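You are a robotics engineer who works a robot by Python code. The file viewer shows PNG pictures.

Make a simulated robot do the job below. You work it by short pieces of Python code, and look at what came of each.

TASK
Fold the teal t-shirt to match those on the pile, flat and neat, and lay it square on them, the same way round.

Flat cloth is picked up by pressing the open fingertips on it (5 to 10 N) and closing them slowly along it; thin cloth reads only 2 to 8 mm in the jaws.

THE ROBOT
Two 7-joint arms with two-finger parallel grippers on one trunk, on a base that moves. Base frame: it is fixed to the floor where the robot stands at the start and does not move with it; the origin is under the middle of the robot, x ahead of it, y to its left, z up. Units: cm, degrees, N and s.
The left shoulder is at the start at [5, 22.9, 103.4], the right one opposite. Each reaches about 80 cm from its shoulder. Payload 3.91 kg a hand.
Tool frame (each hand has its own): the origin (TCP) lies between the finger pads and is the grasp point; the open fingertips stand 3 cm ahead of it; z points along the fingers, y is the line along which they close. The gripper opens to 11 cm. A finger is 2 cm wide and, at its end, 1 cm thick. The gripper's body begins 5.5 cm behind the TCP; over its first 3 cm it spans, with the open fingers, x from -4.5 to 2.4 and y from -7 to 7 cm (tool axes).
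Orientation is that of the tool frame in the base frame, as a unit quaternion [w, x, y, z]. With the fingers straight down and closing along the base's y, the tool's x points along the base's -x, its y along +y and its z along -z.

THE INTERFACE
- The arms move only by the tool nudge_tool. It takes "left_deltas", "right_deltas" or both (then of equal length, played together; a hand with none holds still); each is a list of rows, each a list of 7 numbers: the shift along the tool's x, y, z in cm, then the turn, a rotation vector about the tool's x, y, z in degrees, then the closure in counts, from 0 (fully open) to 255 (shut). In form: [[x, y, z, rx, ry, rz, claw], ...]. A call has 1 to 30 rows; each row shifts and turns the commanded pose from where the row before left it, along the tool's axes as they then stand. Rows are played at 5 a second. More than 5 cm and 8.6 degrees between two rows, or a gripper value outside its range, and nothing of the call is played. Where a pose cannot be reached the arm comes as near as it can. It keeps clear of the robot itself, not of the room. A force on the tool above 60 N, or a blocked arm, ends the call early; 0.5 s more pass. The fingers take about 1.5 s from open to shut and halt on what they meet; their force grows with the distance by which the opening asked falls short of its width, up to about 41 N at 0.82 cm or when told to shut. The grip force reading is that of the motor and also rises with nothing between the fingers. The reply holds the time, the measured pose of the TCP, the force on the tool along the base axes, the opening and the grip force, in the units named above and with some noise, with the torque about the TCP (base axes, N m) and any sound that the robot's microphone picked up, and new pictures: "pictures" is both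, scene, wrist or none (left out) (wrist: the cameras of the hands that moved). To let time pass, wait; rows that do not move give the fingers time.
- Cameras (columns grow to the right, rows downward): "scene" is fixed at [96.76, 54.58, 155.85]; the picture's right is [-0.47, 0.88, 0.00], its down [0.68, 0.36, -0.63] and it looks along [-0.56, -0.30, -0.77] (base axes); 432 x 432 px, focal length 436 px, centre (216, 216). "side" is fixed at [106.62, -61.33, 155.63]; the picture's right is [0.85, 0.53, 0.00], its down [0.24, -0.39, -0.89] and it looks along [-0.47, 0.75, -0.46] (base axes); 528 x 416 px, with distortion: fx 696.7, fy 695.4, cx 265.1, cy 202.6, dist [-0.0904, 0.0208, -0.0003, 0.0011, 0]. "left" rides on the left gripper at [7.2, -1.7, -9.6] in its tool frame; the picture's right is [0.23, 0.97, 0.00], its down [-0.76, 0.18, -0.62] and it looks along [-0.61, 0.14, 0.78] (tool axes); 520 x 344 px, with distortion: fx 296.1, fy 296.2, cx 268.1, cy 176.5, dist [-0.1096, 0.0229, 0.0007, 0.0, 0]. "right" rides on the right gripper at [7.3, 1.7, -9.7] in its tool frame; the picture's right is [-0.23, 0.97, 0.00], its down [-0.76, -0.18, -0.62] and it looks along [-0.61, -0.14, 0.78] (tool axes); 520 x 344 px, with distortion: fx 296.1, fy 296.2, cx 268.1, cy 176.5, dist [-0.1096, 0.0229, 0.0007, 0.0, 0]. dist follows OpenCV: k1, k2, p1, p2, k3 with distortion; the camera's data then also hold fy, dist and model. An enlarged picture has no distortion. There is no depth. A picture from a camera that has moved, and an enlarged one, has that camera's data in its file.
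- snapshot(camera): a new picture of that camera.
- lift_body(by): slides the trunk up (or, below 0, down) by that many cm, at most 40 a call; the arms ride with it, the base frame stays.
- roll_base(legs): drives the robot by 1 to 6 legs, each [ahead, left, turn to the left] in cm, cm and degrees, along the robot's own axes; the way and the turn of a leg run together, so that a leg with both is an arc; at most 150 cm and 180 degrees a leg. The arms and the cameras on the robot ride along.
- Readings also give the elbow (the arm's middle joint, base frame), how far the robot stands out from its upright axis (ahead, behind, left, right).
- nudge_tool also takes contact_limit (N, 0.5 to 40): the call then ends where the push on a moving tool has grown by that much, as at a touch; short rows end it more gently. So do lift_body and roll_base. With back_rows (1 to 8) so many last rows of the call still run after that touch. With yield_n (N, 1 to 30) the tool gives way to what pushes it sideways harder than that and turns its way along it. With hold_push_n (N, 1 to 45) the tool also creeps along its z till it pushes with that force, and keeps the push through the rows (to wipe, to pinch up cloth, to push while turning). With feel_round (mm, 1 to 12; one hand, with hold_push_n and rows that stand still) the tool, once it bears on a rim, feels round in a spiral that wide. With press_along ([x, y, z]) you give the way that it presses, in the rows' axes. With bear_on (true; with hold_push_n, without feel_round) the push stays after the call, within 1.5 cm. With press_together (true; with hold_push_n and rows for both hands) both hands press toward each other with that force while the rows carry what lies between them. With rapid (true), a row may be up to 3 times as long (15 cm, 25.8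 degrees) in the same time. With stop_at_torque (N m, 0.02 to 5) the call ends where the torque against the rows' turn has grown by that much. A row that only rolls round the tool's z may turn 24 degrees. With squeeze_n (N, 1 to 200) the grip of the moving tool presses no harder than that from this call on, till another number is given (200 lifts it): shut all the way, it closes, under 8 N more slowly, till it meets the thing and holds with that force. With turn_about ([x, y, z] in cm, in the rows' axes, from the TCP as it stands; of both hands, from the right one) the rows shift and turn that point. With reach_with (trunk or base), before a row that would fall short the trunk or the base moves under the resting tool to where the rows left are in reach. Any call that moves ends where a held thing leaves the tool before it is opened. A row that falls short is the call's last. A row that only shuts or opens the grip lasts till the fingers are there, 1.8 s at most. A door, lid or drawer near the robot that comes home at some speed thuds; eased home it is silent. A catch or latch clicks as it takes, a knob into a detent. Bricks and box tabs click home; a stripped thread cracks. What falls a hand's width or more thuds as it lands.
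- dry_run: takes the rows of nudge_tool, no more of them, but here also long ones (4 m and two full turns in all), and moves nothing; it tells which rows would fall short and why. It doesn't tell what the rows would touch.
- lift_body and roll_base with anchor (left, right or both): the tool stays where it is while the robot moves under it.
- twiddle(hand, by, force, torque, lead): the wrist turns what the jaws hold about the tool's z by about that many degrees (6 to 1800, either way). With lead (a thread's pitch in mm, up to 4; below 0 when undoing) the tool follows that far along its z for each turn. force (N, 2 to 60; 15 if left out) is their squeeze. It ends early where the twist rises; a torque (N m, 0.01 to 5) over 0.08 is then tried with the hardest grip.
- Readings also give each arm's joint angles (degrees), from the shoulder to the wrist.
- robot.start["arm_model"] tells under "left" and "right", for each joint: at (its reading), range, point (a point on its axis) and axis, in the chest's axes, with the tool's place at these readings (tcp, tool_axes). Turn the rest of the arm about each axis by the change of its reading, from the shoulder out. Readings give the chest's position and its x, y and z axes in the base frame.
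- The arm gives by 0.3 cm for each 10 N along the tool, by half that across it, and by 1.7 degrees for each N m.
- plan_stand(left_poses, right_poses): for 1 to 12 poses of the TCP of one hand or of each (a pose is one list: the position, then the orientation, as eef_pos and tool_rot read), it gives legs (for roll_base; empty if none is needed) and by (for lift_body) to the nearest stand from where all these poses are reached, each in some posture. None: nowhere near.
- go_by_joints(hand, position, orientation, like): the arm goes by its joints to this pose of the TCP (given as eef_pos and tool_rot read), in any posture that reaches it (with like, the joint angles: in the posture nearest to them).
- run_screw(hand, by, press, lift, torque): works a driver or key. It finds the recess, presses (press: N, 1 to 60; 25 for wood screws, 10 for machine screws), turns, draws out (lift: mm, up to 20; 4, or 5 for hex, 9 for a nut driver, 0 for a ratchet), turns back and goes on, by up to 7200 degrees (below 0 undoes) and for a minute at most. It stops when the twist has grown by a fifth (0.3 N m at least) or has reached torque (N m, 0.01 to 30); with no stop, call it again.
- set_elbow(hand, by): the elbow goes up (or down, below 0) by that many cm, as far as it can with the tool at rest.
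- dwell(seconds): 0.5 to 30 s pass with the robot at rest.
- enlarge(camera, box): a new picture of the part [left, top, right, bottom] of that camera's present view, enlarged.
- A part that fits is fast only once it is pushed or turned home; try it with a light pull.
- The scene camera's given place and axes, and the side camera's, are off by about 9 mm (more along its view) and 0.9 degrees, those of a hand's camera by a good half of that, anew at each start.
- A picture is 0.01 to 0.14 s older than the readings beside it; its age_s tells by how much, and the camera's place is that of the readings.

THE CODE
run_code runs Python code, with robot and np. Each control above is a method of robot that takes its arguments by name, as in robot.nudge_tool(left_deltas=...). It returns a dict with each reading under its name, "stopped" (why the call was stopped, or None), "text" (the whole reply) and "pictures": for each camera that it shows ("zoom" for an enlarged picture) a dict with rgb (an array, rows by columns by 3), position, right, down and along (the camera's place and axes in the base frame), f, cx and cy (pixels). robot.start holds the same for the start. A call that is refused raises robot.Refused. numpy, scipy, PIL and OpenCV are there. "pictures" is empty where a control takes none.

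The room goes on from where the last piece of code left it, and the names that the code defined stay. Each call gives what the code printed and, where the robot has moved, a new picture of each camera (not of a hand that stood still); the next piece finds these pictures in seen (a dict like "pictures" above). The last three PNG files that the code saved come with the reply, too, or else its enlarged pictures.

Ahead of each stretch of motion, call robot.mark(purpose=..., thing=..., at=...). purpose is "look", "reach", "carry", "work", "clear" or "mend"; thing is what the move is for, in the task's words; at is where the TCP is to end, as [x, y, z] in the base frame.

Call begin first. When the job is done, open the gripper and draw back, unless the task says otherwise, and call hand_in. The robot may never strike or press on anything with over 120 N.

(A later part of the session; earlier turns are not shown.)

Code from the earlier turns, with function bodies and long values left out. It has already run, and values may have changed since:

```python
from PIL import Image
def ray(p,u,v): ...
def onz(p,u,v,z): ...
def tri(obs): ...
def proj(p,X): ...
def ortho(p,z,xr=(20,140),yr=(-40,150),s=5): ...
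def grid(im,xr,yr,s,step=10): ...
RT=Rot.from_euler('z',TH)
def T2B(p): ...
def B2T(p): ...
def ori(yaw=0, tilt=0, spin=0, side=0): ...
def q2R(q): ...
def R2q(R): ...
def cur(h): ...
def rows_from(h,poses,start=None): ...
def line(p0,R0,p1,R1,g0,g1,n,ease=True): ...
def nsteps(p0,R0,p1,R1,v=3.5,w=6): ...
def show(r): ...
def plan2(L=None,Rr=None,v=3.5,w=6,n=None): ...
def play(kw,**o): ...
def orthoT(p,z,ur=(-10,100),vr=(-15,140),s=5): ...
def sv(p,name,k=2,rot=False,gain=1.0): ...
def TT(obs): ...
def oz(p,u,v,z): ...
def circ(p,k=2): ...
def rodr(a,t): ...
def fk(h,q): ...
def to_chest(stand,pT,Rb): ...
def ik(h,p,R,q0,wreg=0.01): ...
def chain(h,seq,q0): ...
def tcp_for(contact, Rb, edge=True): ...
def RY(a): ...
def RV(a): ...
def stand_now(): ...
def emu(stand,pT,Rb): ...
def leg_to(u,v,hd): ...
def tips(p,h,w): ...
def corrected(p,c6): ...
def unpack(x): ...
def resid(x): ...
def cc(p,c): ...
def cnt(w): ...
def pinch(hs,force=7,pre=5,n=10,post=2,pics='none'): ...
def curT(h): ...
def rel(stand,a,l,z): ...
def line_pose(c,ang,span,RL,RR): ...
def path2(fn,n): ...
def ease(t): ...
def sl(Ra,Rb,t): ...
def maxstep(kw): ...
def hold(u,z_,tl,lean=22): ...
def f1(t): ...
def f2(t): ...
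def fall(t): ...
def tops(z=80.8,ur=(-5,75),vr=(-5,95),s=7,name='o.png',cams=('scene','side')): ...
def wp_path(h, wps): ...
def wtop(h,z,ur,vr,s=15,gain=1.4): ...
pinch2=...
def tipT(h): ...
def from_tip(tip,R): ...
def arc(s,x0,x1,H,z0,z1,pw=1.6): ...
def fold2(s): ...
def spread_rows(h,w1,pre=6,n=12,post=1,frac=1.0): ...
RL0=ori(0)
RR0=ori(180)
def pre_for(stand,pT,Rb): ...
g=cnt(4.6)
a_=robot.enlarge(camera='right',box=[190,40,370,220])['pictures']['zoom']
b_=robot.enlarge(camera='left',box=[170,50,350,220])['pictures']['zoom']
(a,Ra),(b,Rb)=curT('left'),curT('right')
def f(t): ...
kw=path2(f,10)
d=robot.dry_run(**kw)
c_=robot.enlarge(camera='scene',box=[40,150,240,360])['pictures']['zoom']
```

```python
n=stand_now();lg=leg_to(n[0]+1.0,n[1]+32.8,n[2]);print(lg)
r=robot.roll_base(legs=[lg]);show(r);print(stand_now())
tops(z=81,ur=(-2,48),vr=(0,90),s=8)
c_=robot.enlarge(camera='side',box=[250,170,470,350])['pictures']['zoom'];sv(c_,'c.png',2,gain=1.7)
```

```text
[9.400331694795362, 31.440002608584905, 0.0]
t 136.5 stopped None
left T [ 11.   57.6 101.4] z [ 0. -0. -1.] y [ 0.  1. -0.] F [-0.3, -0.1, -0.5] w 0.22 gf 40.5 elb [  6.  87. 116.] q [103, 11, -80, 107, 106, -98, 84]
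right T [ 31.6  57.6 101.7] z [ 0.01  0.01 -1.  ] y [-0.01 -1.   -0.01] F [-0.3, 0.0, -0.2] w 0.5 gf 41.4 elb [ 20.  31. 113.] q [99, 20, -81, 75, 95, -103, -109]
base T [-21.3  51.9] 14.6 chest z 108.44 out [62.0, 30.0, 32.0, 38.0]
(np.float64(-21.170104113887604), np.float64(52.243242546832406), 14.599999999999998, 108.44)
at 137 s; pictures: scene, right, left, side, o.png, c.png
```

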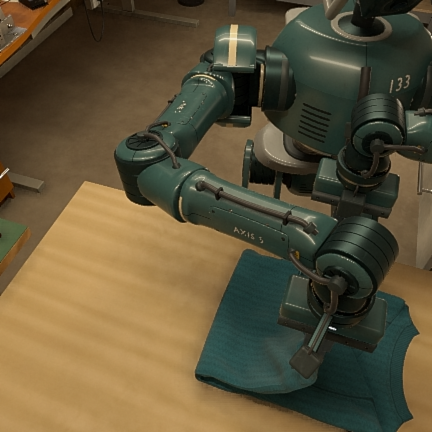

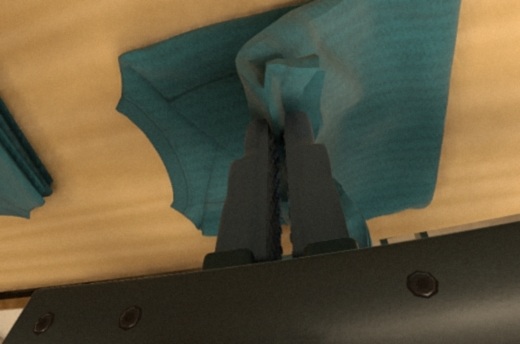

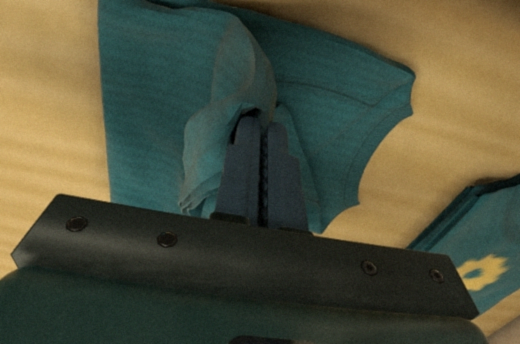

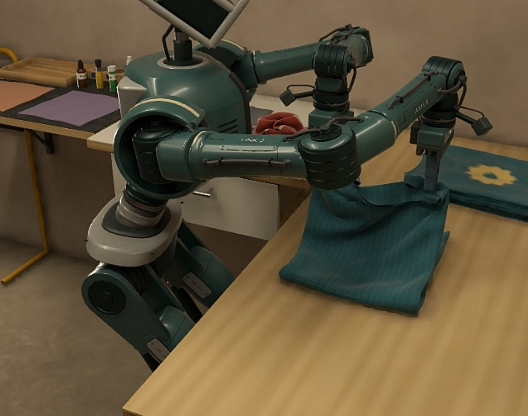

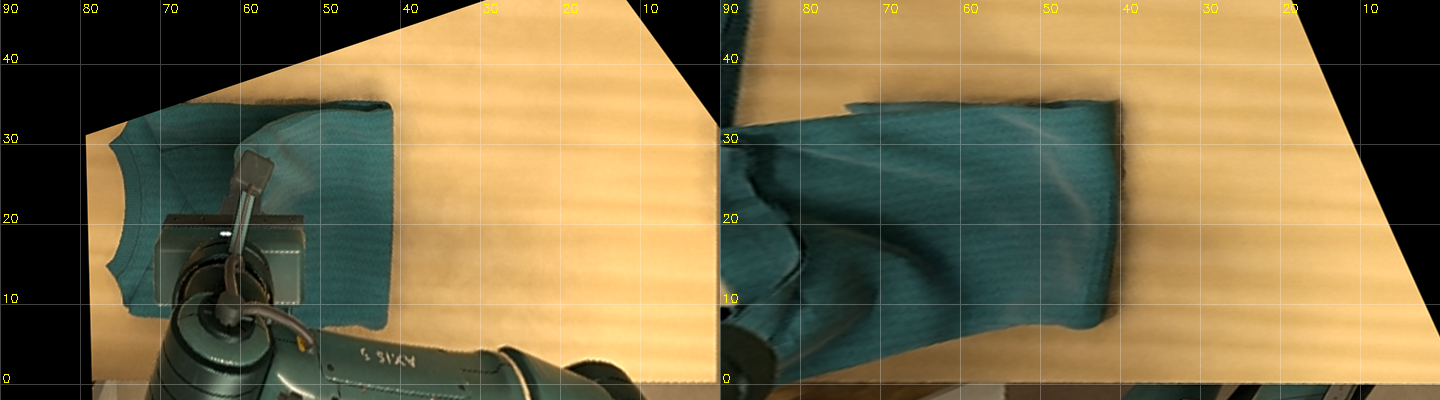

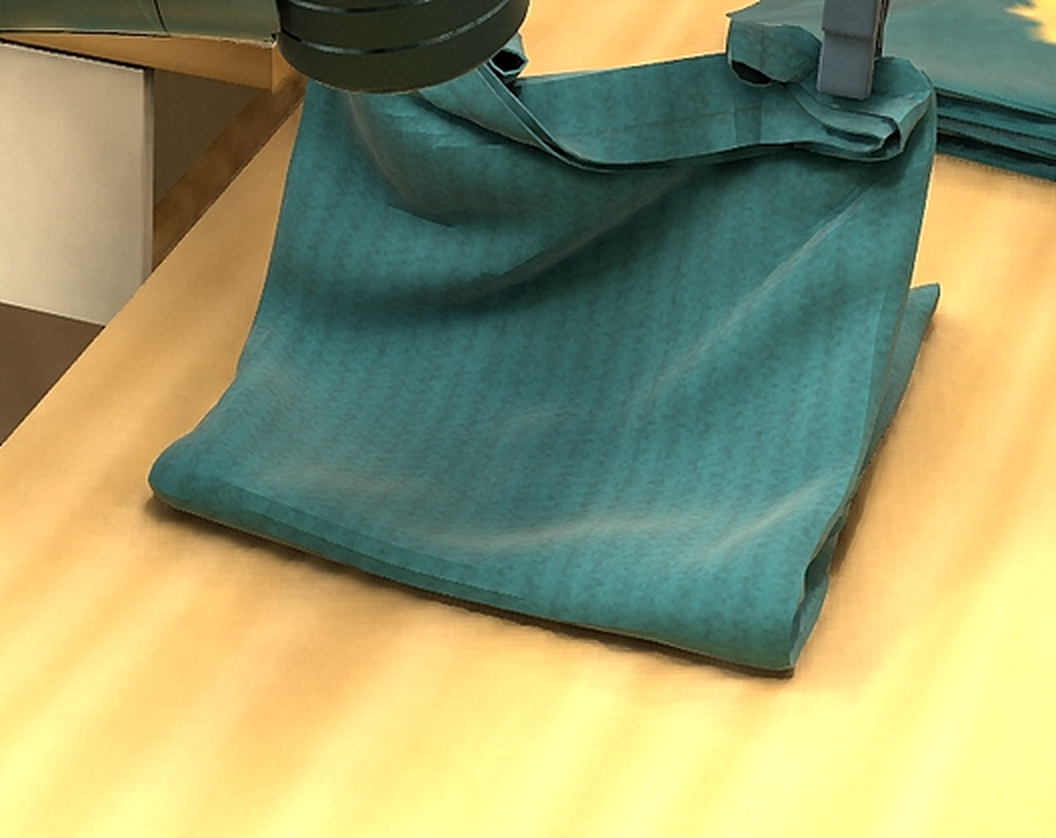

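```python
tL,tR=tipT('left'),tipT('right')
def f(t):
    e=ease(t)
    Rl=ori(0,0,0,-35*e);Rr_=ori(0,10*e,180,-13*e)
    return (from_tip(tL+(np.array([11.3,70.0,82.6])-tL)*e,Rl),Rl),(from_tip(tR+(np.array([32.0,70.2,82.5])-tR)*e,Rr_),Rr_)
print((RT.inv()*f(1)[0][1]).apply([0,0,1]),(RT.inv()*f(1)[1][1]).apply([0,0,1]))
kw=path2(f,10);print(maxstep(kw));d=robot.dry_run(**kw);print(d['text'])
if 'every row' in d['text']:
    r=play(kw);tops(z=81.5,ur=(-2,48),vr=(25,95),s=10)
    c_=robot.enlarge(camera='side',box=[270,180,470,330])['pictures']['zoom'];sv(c_,'c.png',2,gain=1.7)
```

```text
[-1.49640033e-17 -5.73576436e-01 -8.19152044e-01] [ 0.16919759 -0.22495105 -0.95956719]
{'left_deltas': (np.float64(2.9), np.float64(4.7), 10), 'right_deltas': (np.float64(2.9), np.float64(2.2), 10)}
every row is in reach
t 139.3 stopped None
left T [11.3 71.8 85.1] z [ 0.   -0.57 -0.82] y [ 0.    0.82 -0.57] F [-0.7, 0.0, 0.0] w 0.22 gf 40.8 elb [-10. 104. 101.] q [68, 54, -79, 118, 100, -65, 42]
right T [31.5 70.9 85.4] z [ 0.17 -0.22 -0.96] y [-0.04 -0.97  0.22] F [-0.2, -0.8, 1.9] w 0.5 gf 40.3 elb [ 16.  48. 106.] q [86, -14, -95, 41, 77, -93, -109]
base T [-21.3  51.9] 14.6 chest z 108.48 out [63.0, 30.0, 53.0, 30.0]
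at 139 s; pictures: scene, right, left, side, o.png, c.png
```

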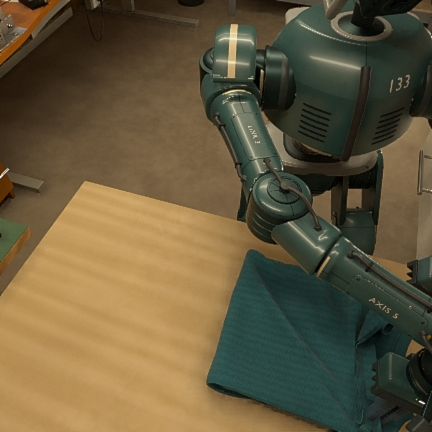

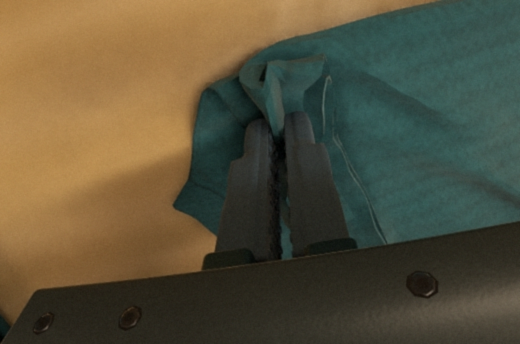

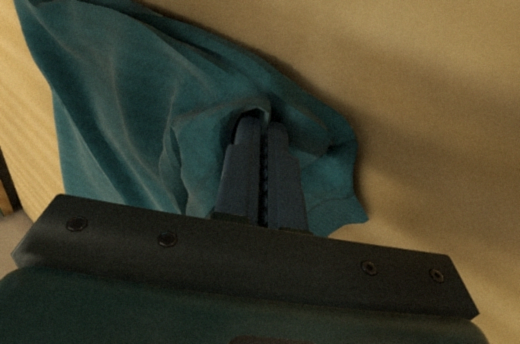

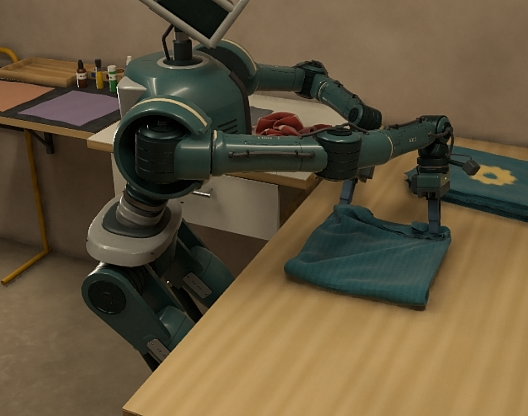

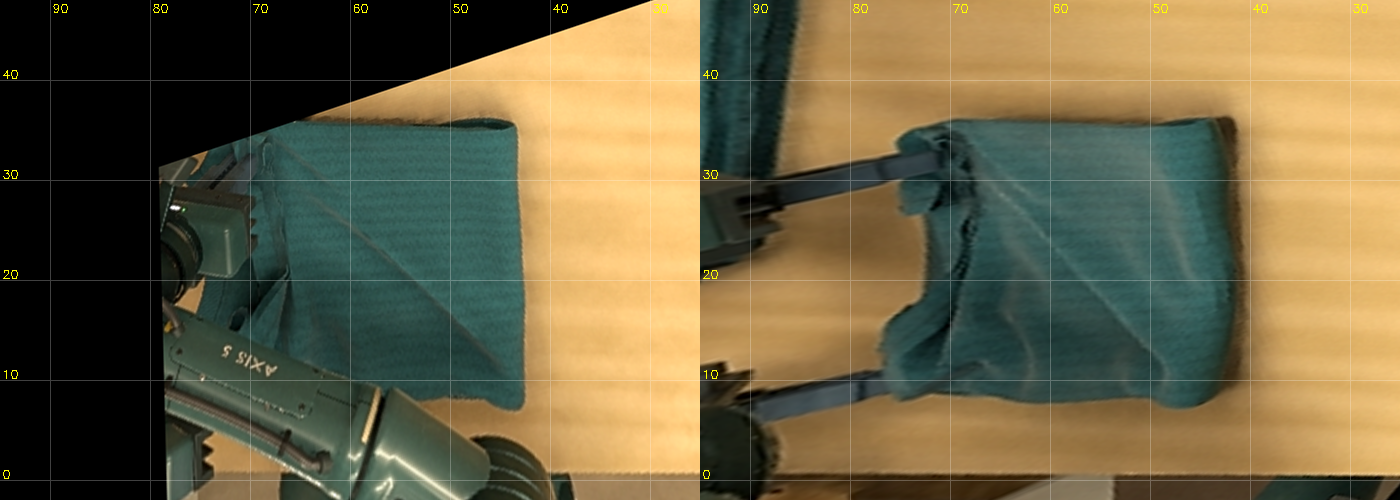

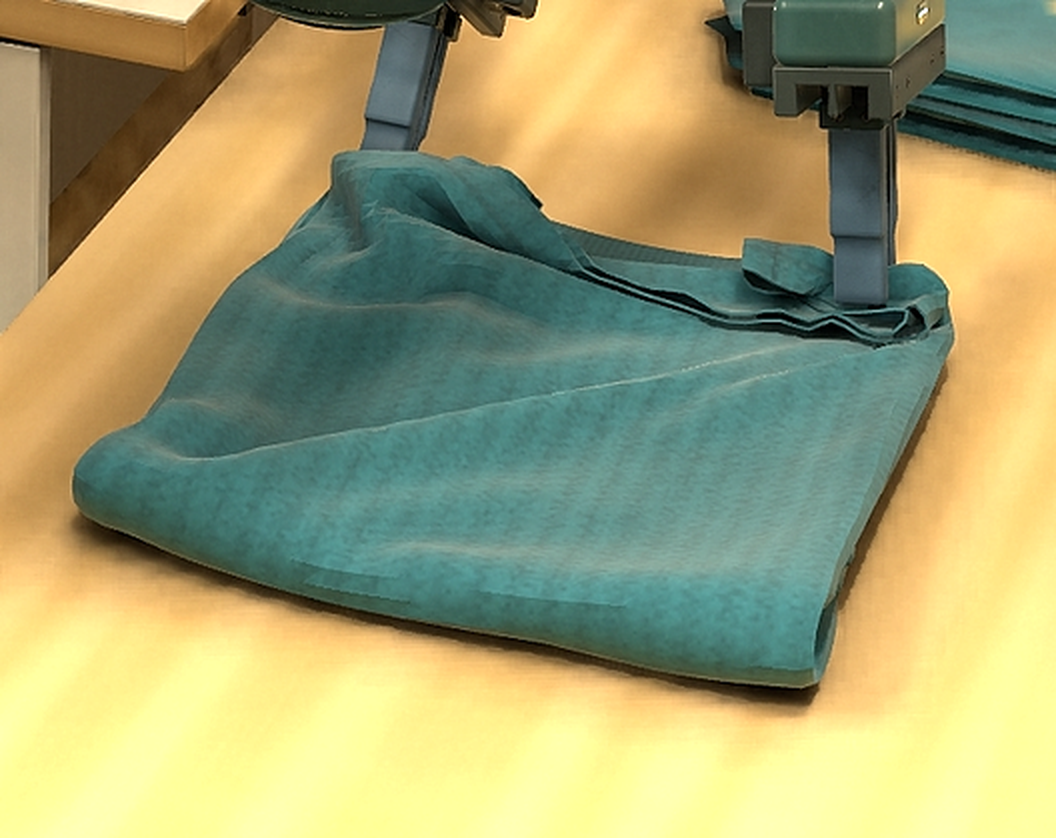

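```python
tL,tR=tipT('left'),tipT('right');Ra,Rb=curT('left')[1],curT('right')[1]
g=cnt(3.0)
R1l=ori(0,0,0,-25);R2l=ori(0,0,0,0);R2r=ori(0,10,180,8)
kw={'left_deltas':wp_path('left',[(from_tip(tL+[0,1.0,0.7],R1l),R1l,g,4),(from_tip(tL+[0,4.5,1.5],ori(0,0,0,-12)),ori(0,0,0,-12),g,3),(from_tip(tL+[0,1,8],R2l),R2l,g,4)]),
    'right_deltas':wp_path('right',[(from_tip(tR+[0,0.8,0.5],ori(0,10,180,-6)),ori(0,10,180,-6),g,4),(from_tip(tR+[0,4.3,1.3],ori(0,10,180,4)),ori(0,10,180,4),g,3),(from_tip(tR+[-1,0,8],R2r),R2r,g,4)])}
print(maxstep(kw));d=robot.dry_run(**kw);print(d['text'])
if 'every row' in d['text']:
    robot.mark(purpose='clear',thing='teal t-shirt, hem',at=T2B(tL+[0,1,11]).tolist())
    r=play(kw)
    c_=robot.enlarge(camera='side',box=[270,180,470,330])['pictures']['zoom'];sv(c_,'c.png',2,gain=1.7)
    Image.fromarray(np.hstack([wtop('left',82,(2,40),(48,84),s=14,gain=1.8),wtop('right',82,(2,40),(48,84),s=14,gain=1.8)])).save('a.png')
```

```text
{'left_deltas': (np.float64(1.9), np.float64(4.3), 11), 'right_deltas': (np.float64(2.0), np.float64(3.3), 11)}
every row is in reach
t 142.3 stopped None
left T [11.3 71.  93.6] z [-0.   -0.01 -1.  ] y [-0.    1.   -0.01] F [-0.3, -0.1, 0.1] w 3.04 gf 0.1 elb [ -1.  98. 109.] q [91, 36, -83, 120, 94, -96, 70]
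right T [30.5 69.8 93.4] z [ 0.17  0.14 -0.98] y [ 0.02 -0.99 -0.14] F [0.0, 0.1, 0.1] w 3.01 gf 0.0 elb [ 20.  38. 110.] q [92, 6, -86, 70, 82, -84, -101]
base T [-21.3  51.9] 14.6 chest z 108.8 out [61.0, 30.0, 46.0, 30.0]
at 142 s; pictures: scene, right, left, side, c.png, a.png
```

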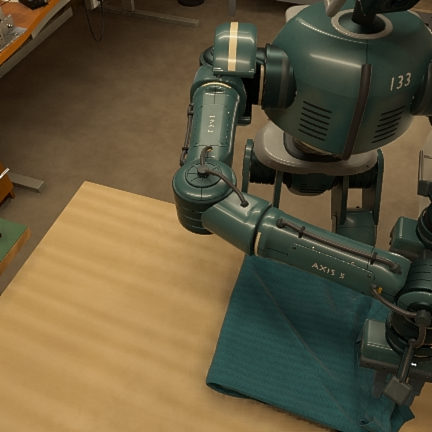

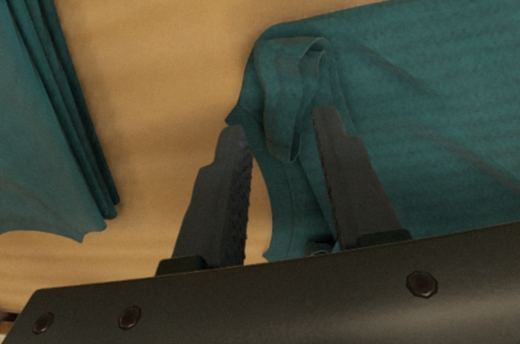

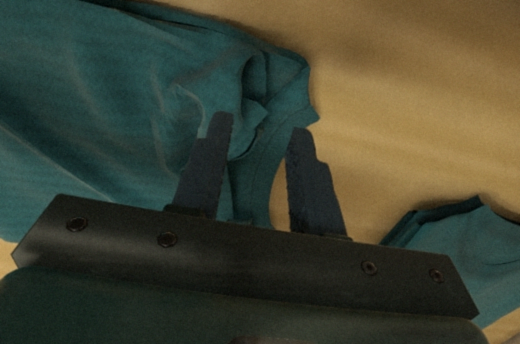

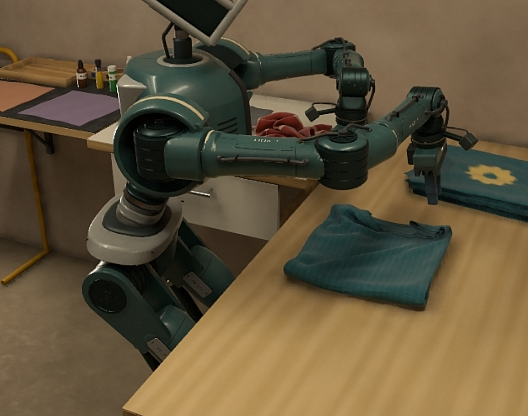

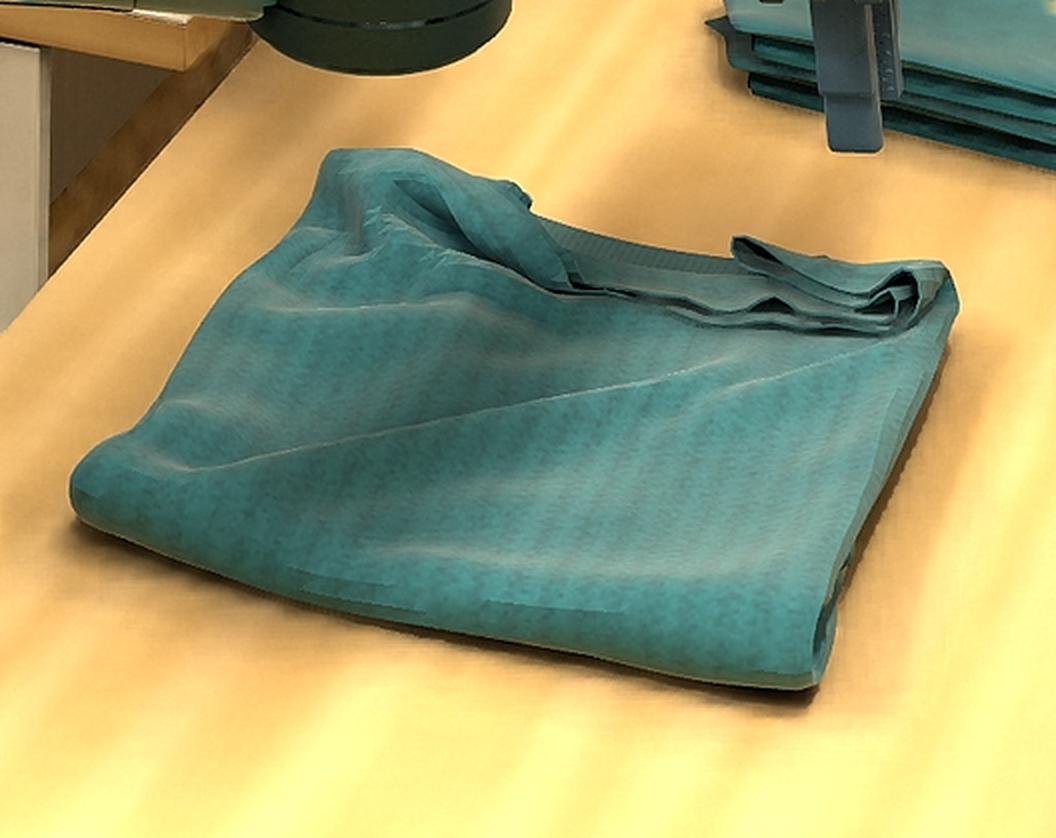

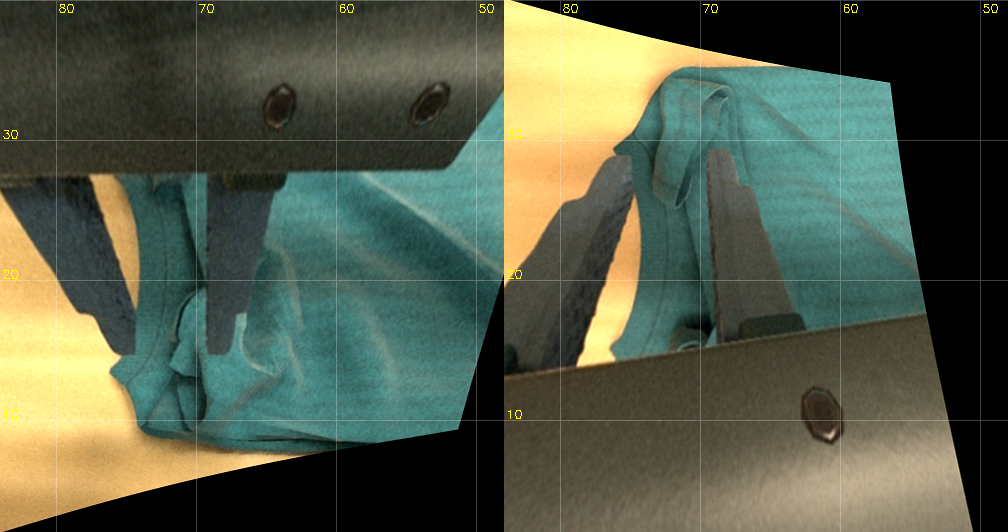

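```python
g=cnt(5.6)
kw=plan2(([11.3,45,92],RL0,g),([32,45,92],RR0,g),n=9)
print(robot.dry_run(**kw)['text'])
robot.mark(purpose='reach',thing='teal t-shirt, folded end of the packet',at=T2B([11.3,44.3,84]).tolist())
r=play(kw)
tops(z=81.7,ur=(-2,48),vr=(25,95),s=10)
Image.fromarray(np.hstack([wtop('left',81.7,(2,40),(32,68),s=14,gain=1.8),wtop('right',81.7,(2,40),(32,68),s=14,gain=1.8)])).save('a.png')
```

```text
every row is in reach
t 144.7 stopped None
left T [11.2 45.  92. ] z [ 0. -0. -1.] y [ 0.  1. -0.] F [-0.2, 0.3, 0.0] w 5.64 gf 0.0 elb [  9.  75. 109.] q [91, -12, -86, 92, 91, -93, 89]
right T [32. 45. 92.] z [-0.  0. -1.] y [-0. -1. -0.] F [-0.1, 0.3, 0.2] w 5.61 gf 0.1 elb [ 18.  19. 109.] q [91, 43, -86, 94, 91, -94, -114]
base T [-21.3  51.9] 14.6 chest z 108.42 out [59.0, 30.0, 30.0, 49.0]
at 145 s; pictures: scene, right, left, side, o.png, a.png
```

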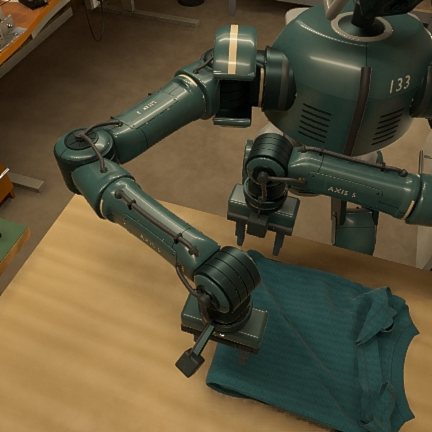

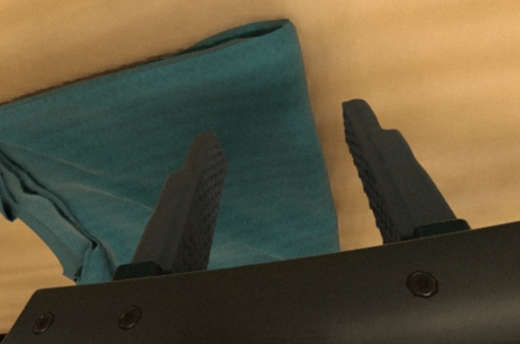

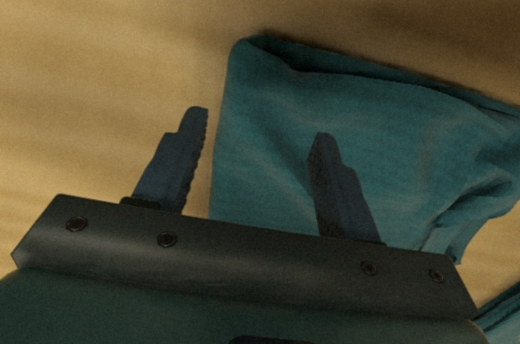

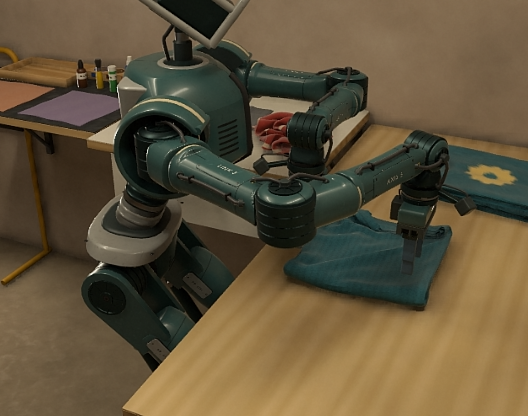

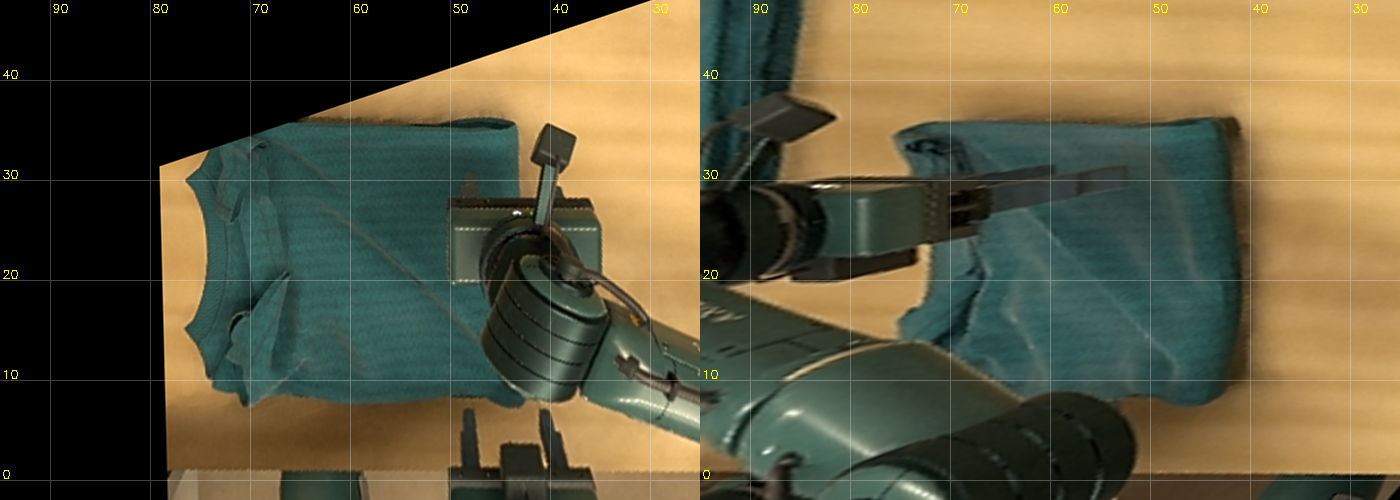

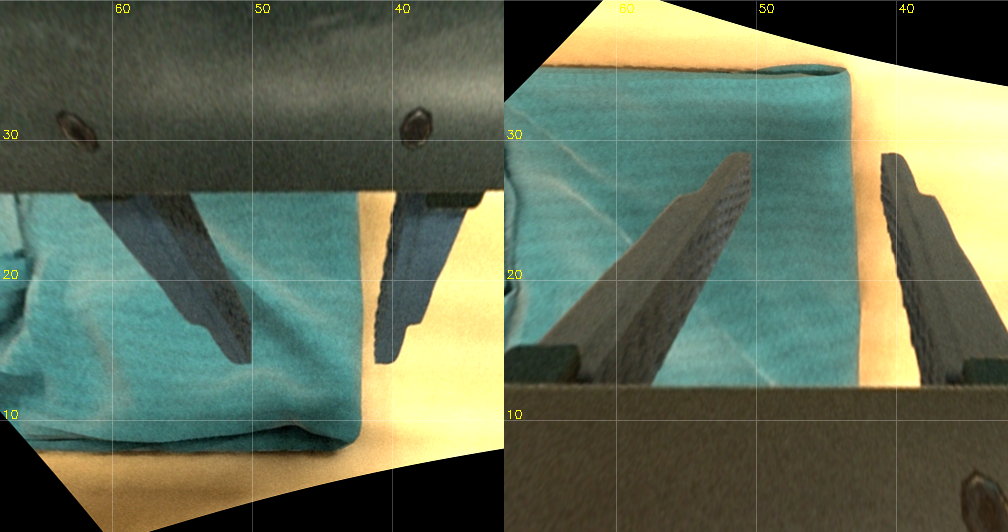

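```python
g=cnt(5.1)
Rl=ori(0,0,0,4);Rr_=ori(0,0,180,4)
kw=plan2((from_tip([11.5,44.0,81.7],Rl),Rl,g),(from_tip([31.6,44.9,81.8],Rr_),Rr_,g),n=5)
r=play(kw)
r=pinch2(force=7,pre=6,n=9)
if r['stopped']:
    r=play({'left_deltas':[[0]*6+[250]]+[[0]*6+[255]]*3,'right_deltas':[[0]*6+[250]]+[[0]*6+[255]]*3},hold_push_n=6)
a_=robot.enlarge(camera='right',box=[170,0,380,190])['pictures']['zoom'];sv(a_,'a.png',1.6,gain=2.2)
b_=robot.enlarge(camera='left',box=[160,0,370,190])['pictures']['zoom'];sv(b_,'b.png',1.6,gain=2.6)
c_=robot.enlarge(camera='side',box=[270,200,470,330])['pictures']['zoom'];sv(c_,'c.png',2,gain=1.7)
```

```text
t 146.3 stopped None
left T [11.5 43.8 84.7] z [ 0.    0.08 -1.  ] y [0.   1.   0.08] F [-0.3, 0.4, 0.3] w 5.05 gf 0.6 elb [  9.  72. 106.] q [86, -18, -95, 85, 86, -90, 88]
right T [31.6 44.7 84.8] z [ 0.    0.07 -1.  ] y [-0.   -1.   -0.07] F [0.2, 0.3, 0.5] w 5.02 gf 0.0 elb [ 17.  17. 105.] q [82, 46, -88, 96, 86, -84, -115]
base T [-21.3  51.9] 14.6 chest z 108.42 out [58.0, 30.0, 30.0, 50.0]
t 150.9 stopped stopped in row 13 (right hand): the held thing left the tool; the commanded pose is now the measured one
left T [11.6 43.9 84. ] z [-0.    0.07 -1.  ] y [0.   1.   0.07] F [0.3, -0.2, 5.3] w 1.08 gf 17.0 elb [  9.  72. 105.] q [85, -17, -96, 85, 85, -90, 88]
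right T [31.7 44.8 84.4] z [ 0.01  0.07 -1.  ] y [-0.   -1.   -0.07] F [0.3, -0.5, 3.2] w 1.49 gf 1.1 elb [ 17.  17. 105.] q [82, 46, -88, 96, 85, -83, -115]
base T [-21.3  51.9] 14.6 chest z 108.4 out [58.0, 30.0, 30.0, 50.0]
t 152.3 stopped None
left T [11.5 43.9 84.1] z [ 0.01  0.07 -1.  ] y [0.   1.   0.07] F [0.9, -0.1, 6.3] w 0.87 gf 37.6 elb [  9.  72. 105.] q [85, -17, -96, 85, 85, -90, 88]
right T [31.8 44.9 84.6] z [ 0.01  0.07 -1.  ] y [-0.   -1.   -0.07] F [0.6, 1.3, 5.8] w 0.84 gf 26.1 elb [ 17.  17. 105.] q [82, 46, -87, 95, 85, -83, -115]
base T [-21.3  51.9] 14.6 chest z 108.42 out [58.0, 30.0, 30.0, 50.0]
at 152 s; pictures: scene, right, left, side, a.png, b.png, c.png
```

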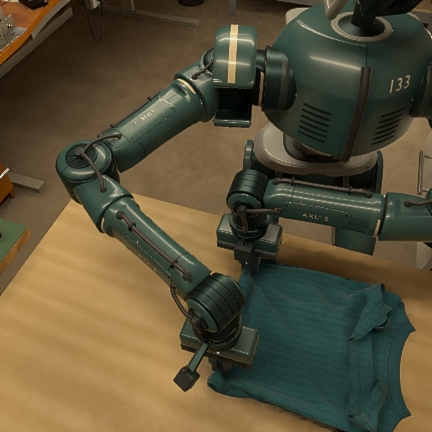

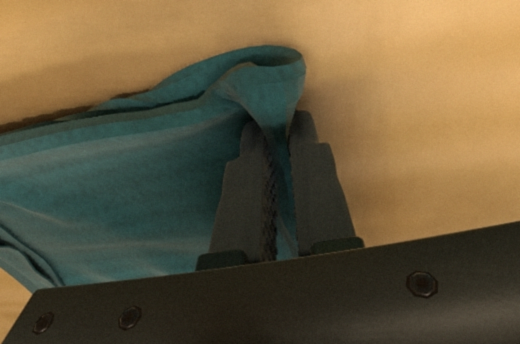

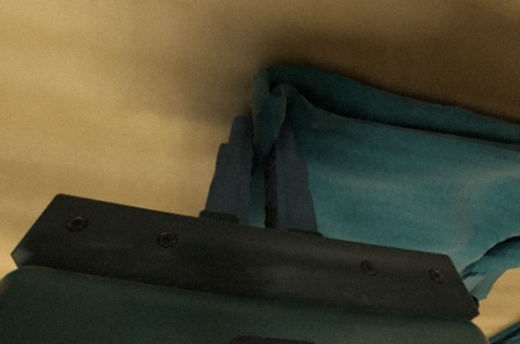

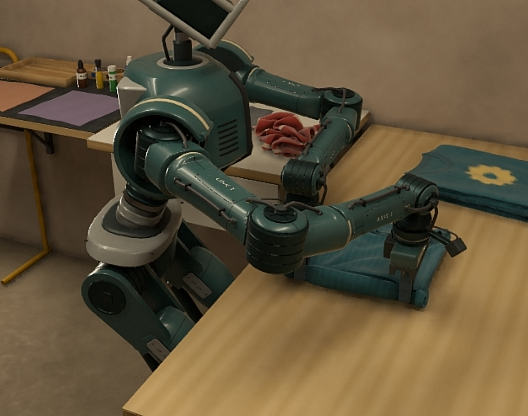

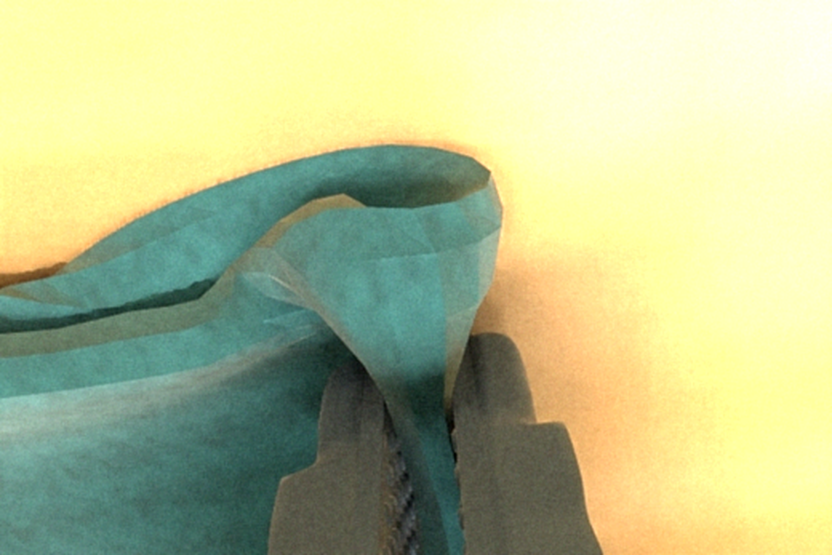

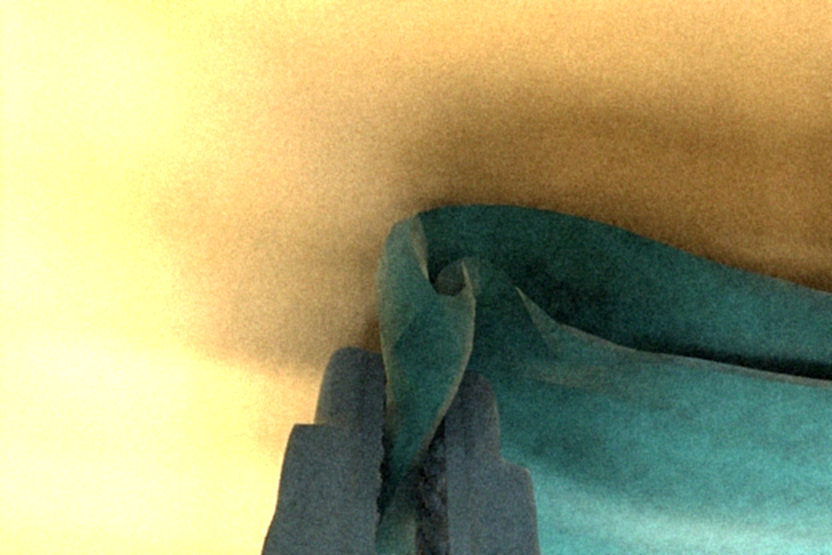

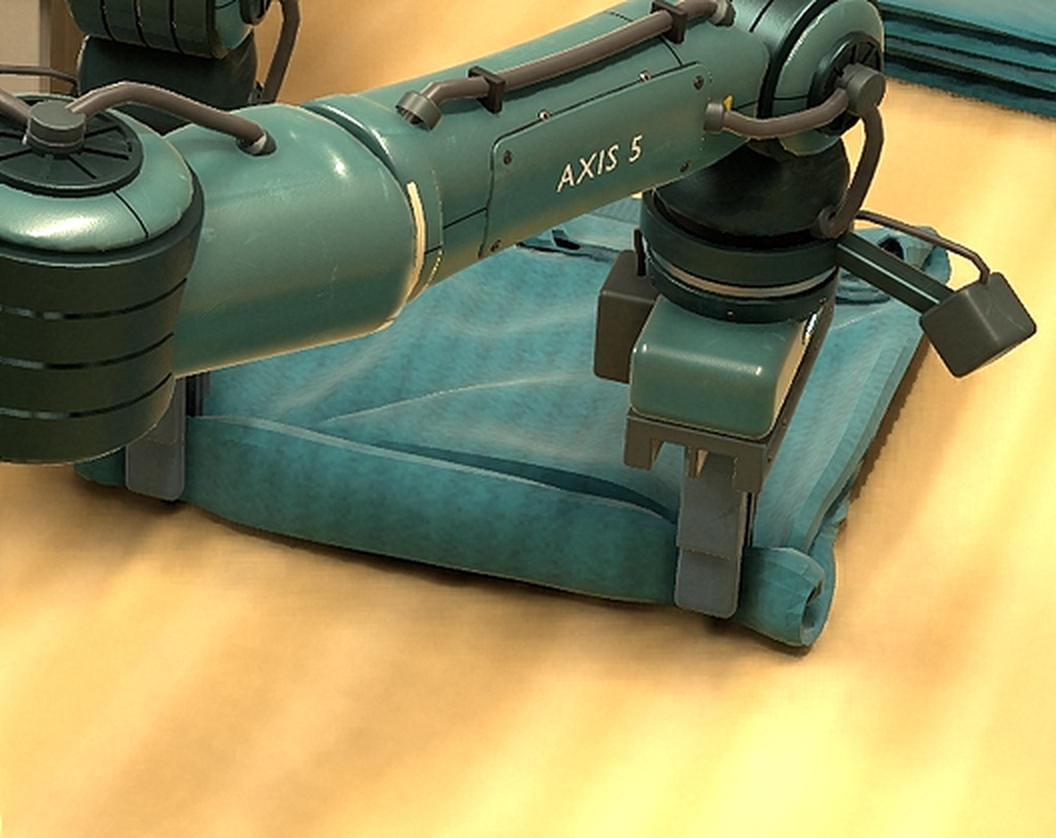

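```python
(a,Ra),(b,Rb)=curT('left'),curT('right')
def f(t):
    e=ease(t)
    return (a+[0,(54-a[1])*e,(106-a[2])*e],sl(Ra,RL0,e)),(b+[0,(54-b[1])*e,(106.3-b[2])*e],sl(Rb,RR0,e))
kw=path2(f,10);print(maxstep(kw));d=robot.dry_run(**kw);print(d['text'])
robot.mark(purpose='work',thing='teal t-shirt: lift the packet by its fold to turn it print up',at=T2B([11.5,54,120]).tolist())
r=play(kw)
if r['stopped'] is None:
    r=robot.lift_body(by=14);show(r)
c_=robot.enlarge(camera='side',box=[250,30,500,330])['pictures']['zoom'];sv(c_,'c.png',2,gain=1.7)
```

```text
{'left_deltas': (np.float64(3.3), np.float64(0.6), 10), 'right_deltas': (np.float64(3.2), np.float64(0.6), 10)}
every row is in reach
t 154.8 stopped None
left T [ 11.7  53.9 105.7] z [-0.01  0.   -1.  ] y [-0.  1.  0.] F [0.0, 0.0, -0.3] w 0.81 gf 35.6 elb [  6.  83. 119.] q [109, 3, -79, 97, 111, -100, 83]
right T [ 31.7  53.9 105.9] z [ 0.  0. -1.] y [-0. -1. -0.] F [-0.2, 0.0, -0.6] w 0.81 gf 24.5 elb [ 19.  28. 117.] q [107, 25, -86, 76, 102, -104, -112]
base T [-21.3  51.9] 14.6 chest z 108.49 out [61.0, 30.0, 30.0, 40.0]
t 157.5 stopped None
left T [ 11.7  53.9 119.6] z [-0.01  0.01 -1.  ] y [-0.    1.    0.01] F [-0.2, 0.1, -0.4] w 0.81 gf 35.9 elb [  6.  83. 133.] q [109, 3, -79, 97, 111, -100, 83]
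right T [ 31.8  54.  119.8] z [-0.  0. -1.] y [-0. -1. -0.] F [-0.3, 0.3, -0.6] w 0.81 gf 24.7 elb [ 19.  28. 131.] q [107, 25, -86, 76, 103, -104, -112]
base T [-21.3  51.9] 14.6 chest z 122.46 out [61.0, 30.0, 30.0, 40.0]
at 158 s; pictures: scene, right, left, side, c.png
```

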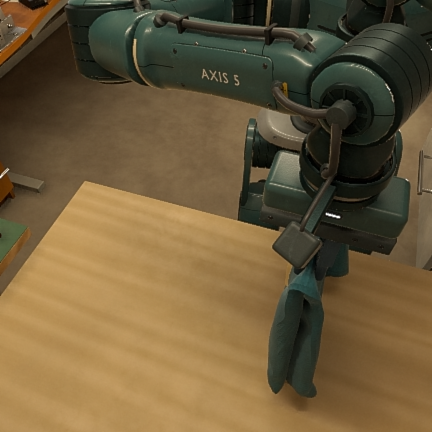

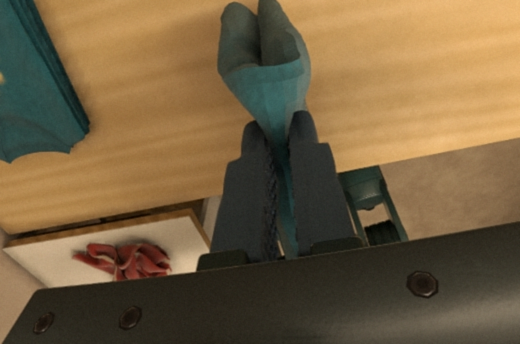

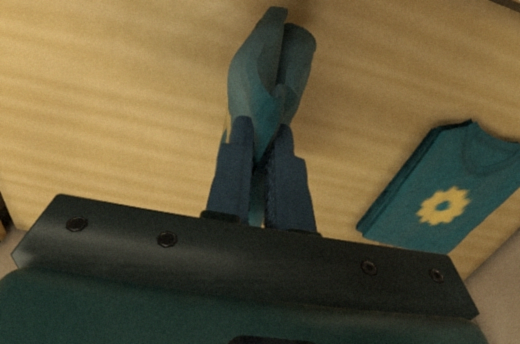

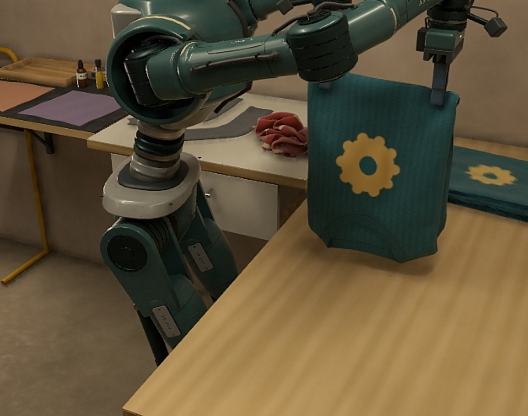

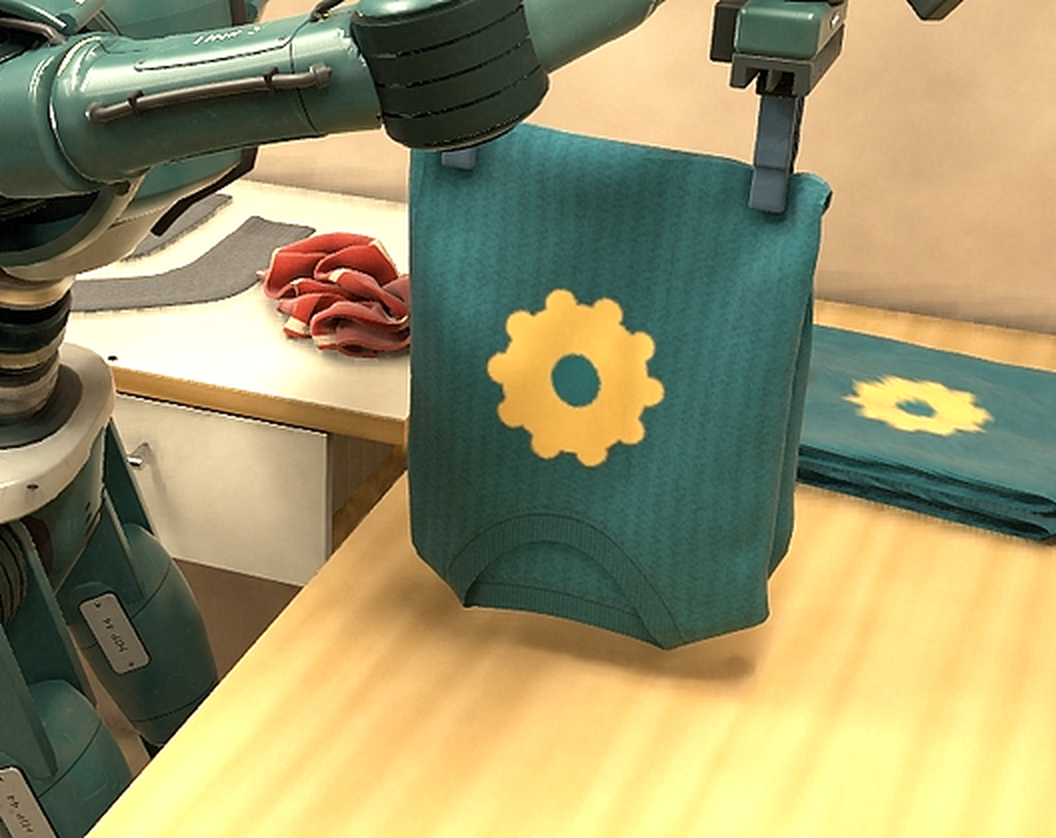

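```python
PL5=cc(seen['left'],'left');SD=cc(seen['side'],'side')
def onv(p,u,v,vv):
    o,d=ray(p,u,v);o=B2T(o);d=RT.inv().apply(d);return (o+d*(vv-o[1])/d[1]).round(1)
cz=cc(c_,'side')
for nm,uv in {'tipF':(668,648),'tipN':(464,606),'shF':(768,620),'shN':(412,545),'apexF':(800,175),'gear':(575,380)}.items(): print(nm,onv(cz,uv[0]/2,uv[1]/2,52.7))
zP5=cc(robot.enlarge(camera='left',box=[345,110,520,260])['pictures']['zoom'],'left')
Image.fromarray(orthoT(zP5,82.8,(10,65),(80,130),12)).save('o.png')
robot.mark(purpose='work',thing='teal t-shirt: turn the packet, collar toward me',at=T2B([0,58,119.7]).tolist())
r=robot.roll_base(legs=[leg_to(-31,48,0)]);show(r)
(a,Ra),(b,Rb)=curT('left'),curT('right')
c0=(a+b)/2;ang0=np.degrees(np.arctan2(*(a-b)[[1,0]]))%360;sp0=np.linalg.norm(a-b);print(c0,ang0,sp0)
RLc=ori(0,0,-90);RRc=ori(0,0,90)
def f(t):
    e=ease(t);return line_pose(c0+(np.array([2,48,119.7])-c0)*e,ang0+(90-ang0)*e,sp0,sl(Ra,RLc,e),sl(Rb,RRc,e))
kw=path2(f,14);print(maxstep(kw));d=robot.dry_run(**kw);print(d['text'])
if 'every row' in d['text']:
    r=play(kw)
    c_=robot.enlarge(camera='side',box=[130,30,400,330])['pictures']['zoom'];sv(c_,'c.png',2,gain=1.7)
    a_=robot.enlarge(camera='scene',box=[200,60,432,300])['pictures']['zoom'];sv(a_,'a.png',2,gain=2)
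```

```text
tipF [29.3 52.7 83.7]
tipN [14.  52.7 83.4]
shF [35.9 52.7 87.7]
shN [ 9.8 52.7 87.6]
apexF [ 34.2  52.7 119.2]
gear [ 21.1  52.7 103. ]
t 159.4 stopped None
left T [  1.1  41.4 119.7] z [-0.    0.01 -1.  ] y [0.24 0.97 0.01] F [-0.1, 0.2, -0.3] w 0.81 gf 35.4 elb [  3.  71. 133.] q [109, 3, -79, 97, 111, -100, 83]
right T [ 20.6  36.4 119.9] z [ 0.  0. -1.] y [-0.25 -0.97 -0.  ] F [-0.1, 0.5, -0.6] w 0.81 gf 23.9 elb [  2.  14. 131.] q [107, 25, -86, 76, 103, -104, -112]
base T [-31.   47.9] 0.5 chest z 122.47 out [61.0, 30.0, 30.0, 40.0]
[ 10.87968901  38.9019163  119.82      ] 165.7909267059803 20.10783180753211
{'left_deltas': (np.float64(1.8), np.float64(7.4), 14), 'right_deltas': (np.float64(2.0), np.float64(7.4), 14)}
every row is in reach
t 163.5 stopped None
left T [  2.   58.1 119.7] z [ 0.  0. -1.] y [ 1. -0.  0.] F [-0.2, -0.6, -0.7] w 0.78 gf 33.4 elb [ -1.  87. 132.] q [109, 35, -78, 118, 115, -102, -3]
right T [  1.9  38.  119.6] z [-0.   -0.01 -1.  ] y [-1.  0.  0.] F [0.0, 0.3, -0.3] w 0.74 gf 22.7 elb [ -3.   9. 135.] q [118, 36, -87, 118, 119, -96, -5]
base T [-31.   47.9] 0.4 chest z 122.52 out [39.0, 30.0, 45.0, 45.0]
at 164 s; pictures: scene, right, left, side, o.png, c.png, a.png
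```

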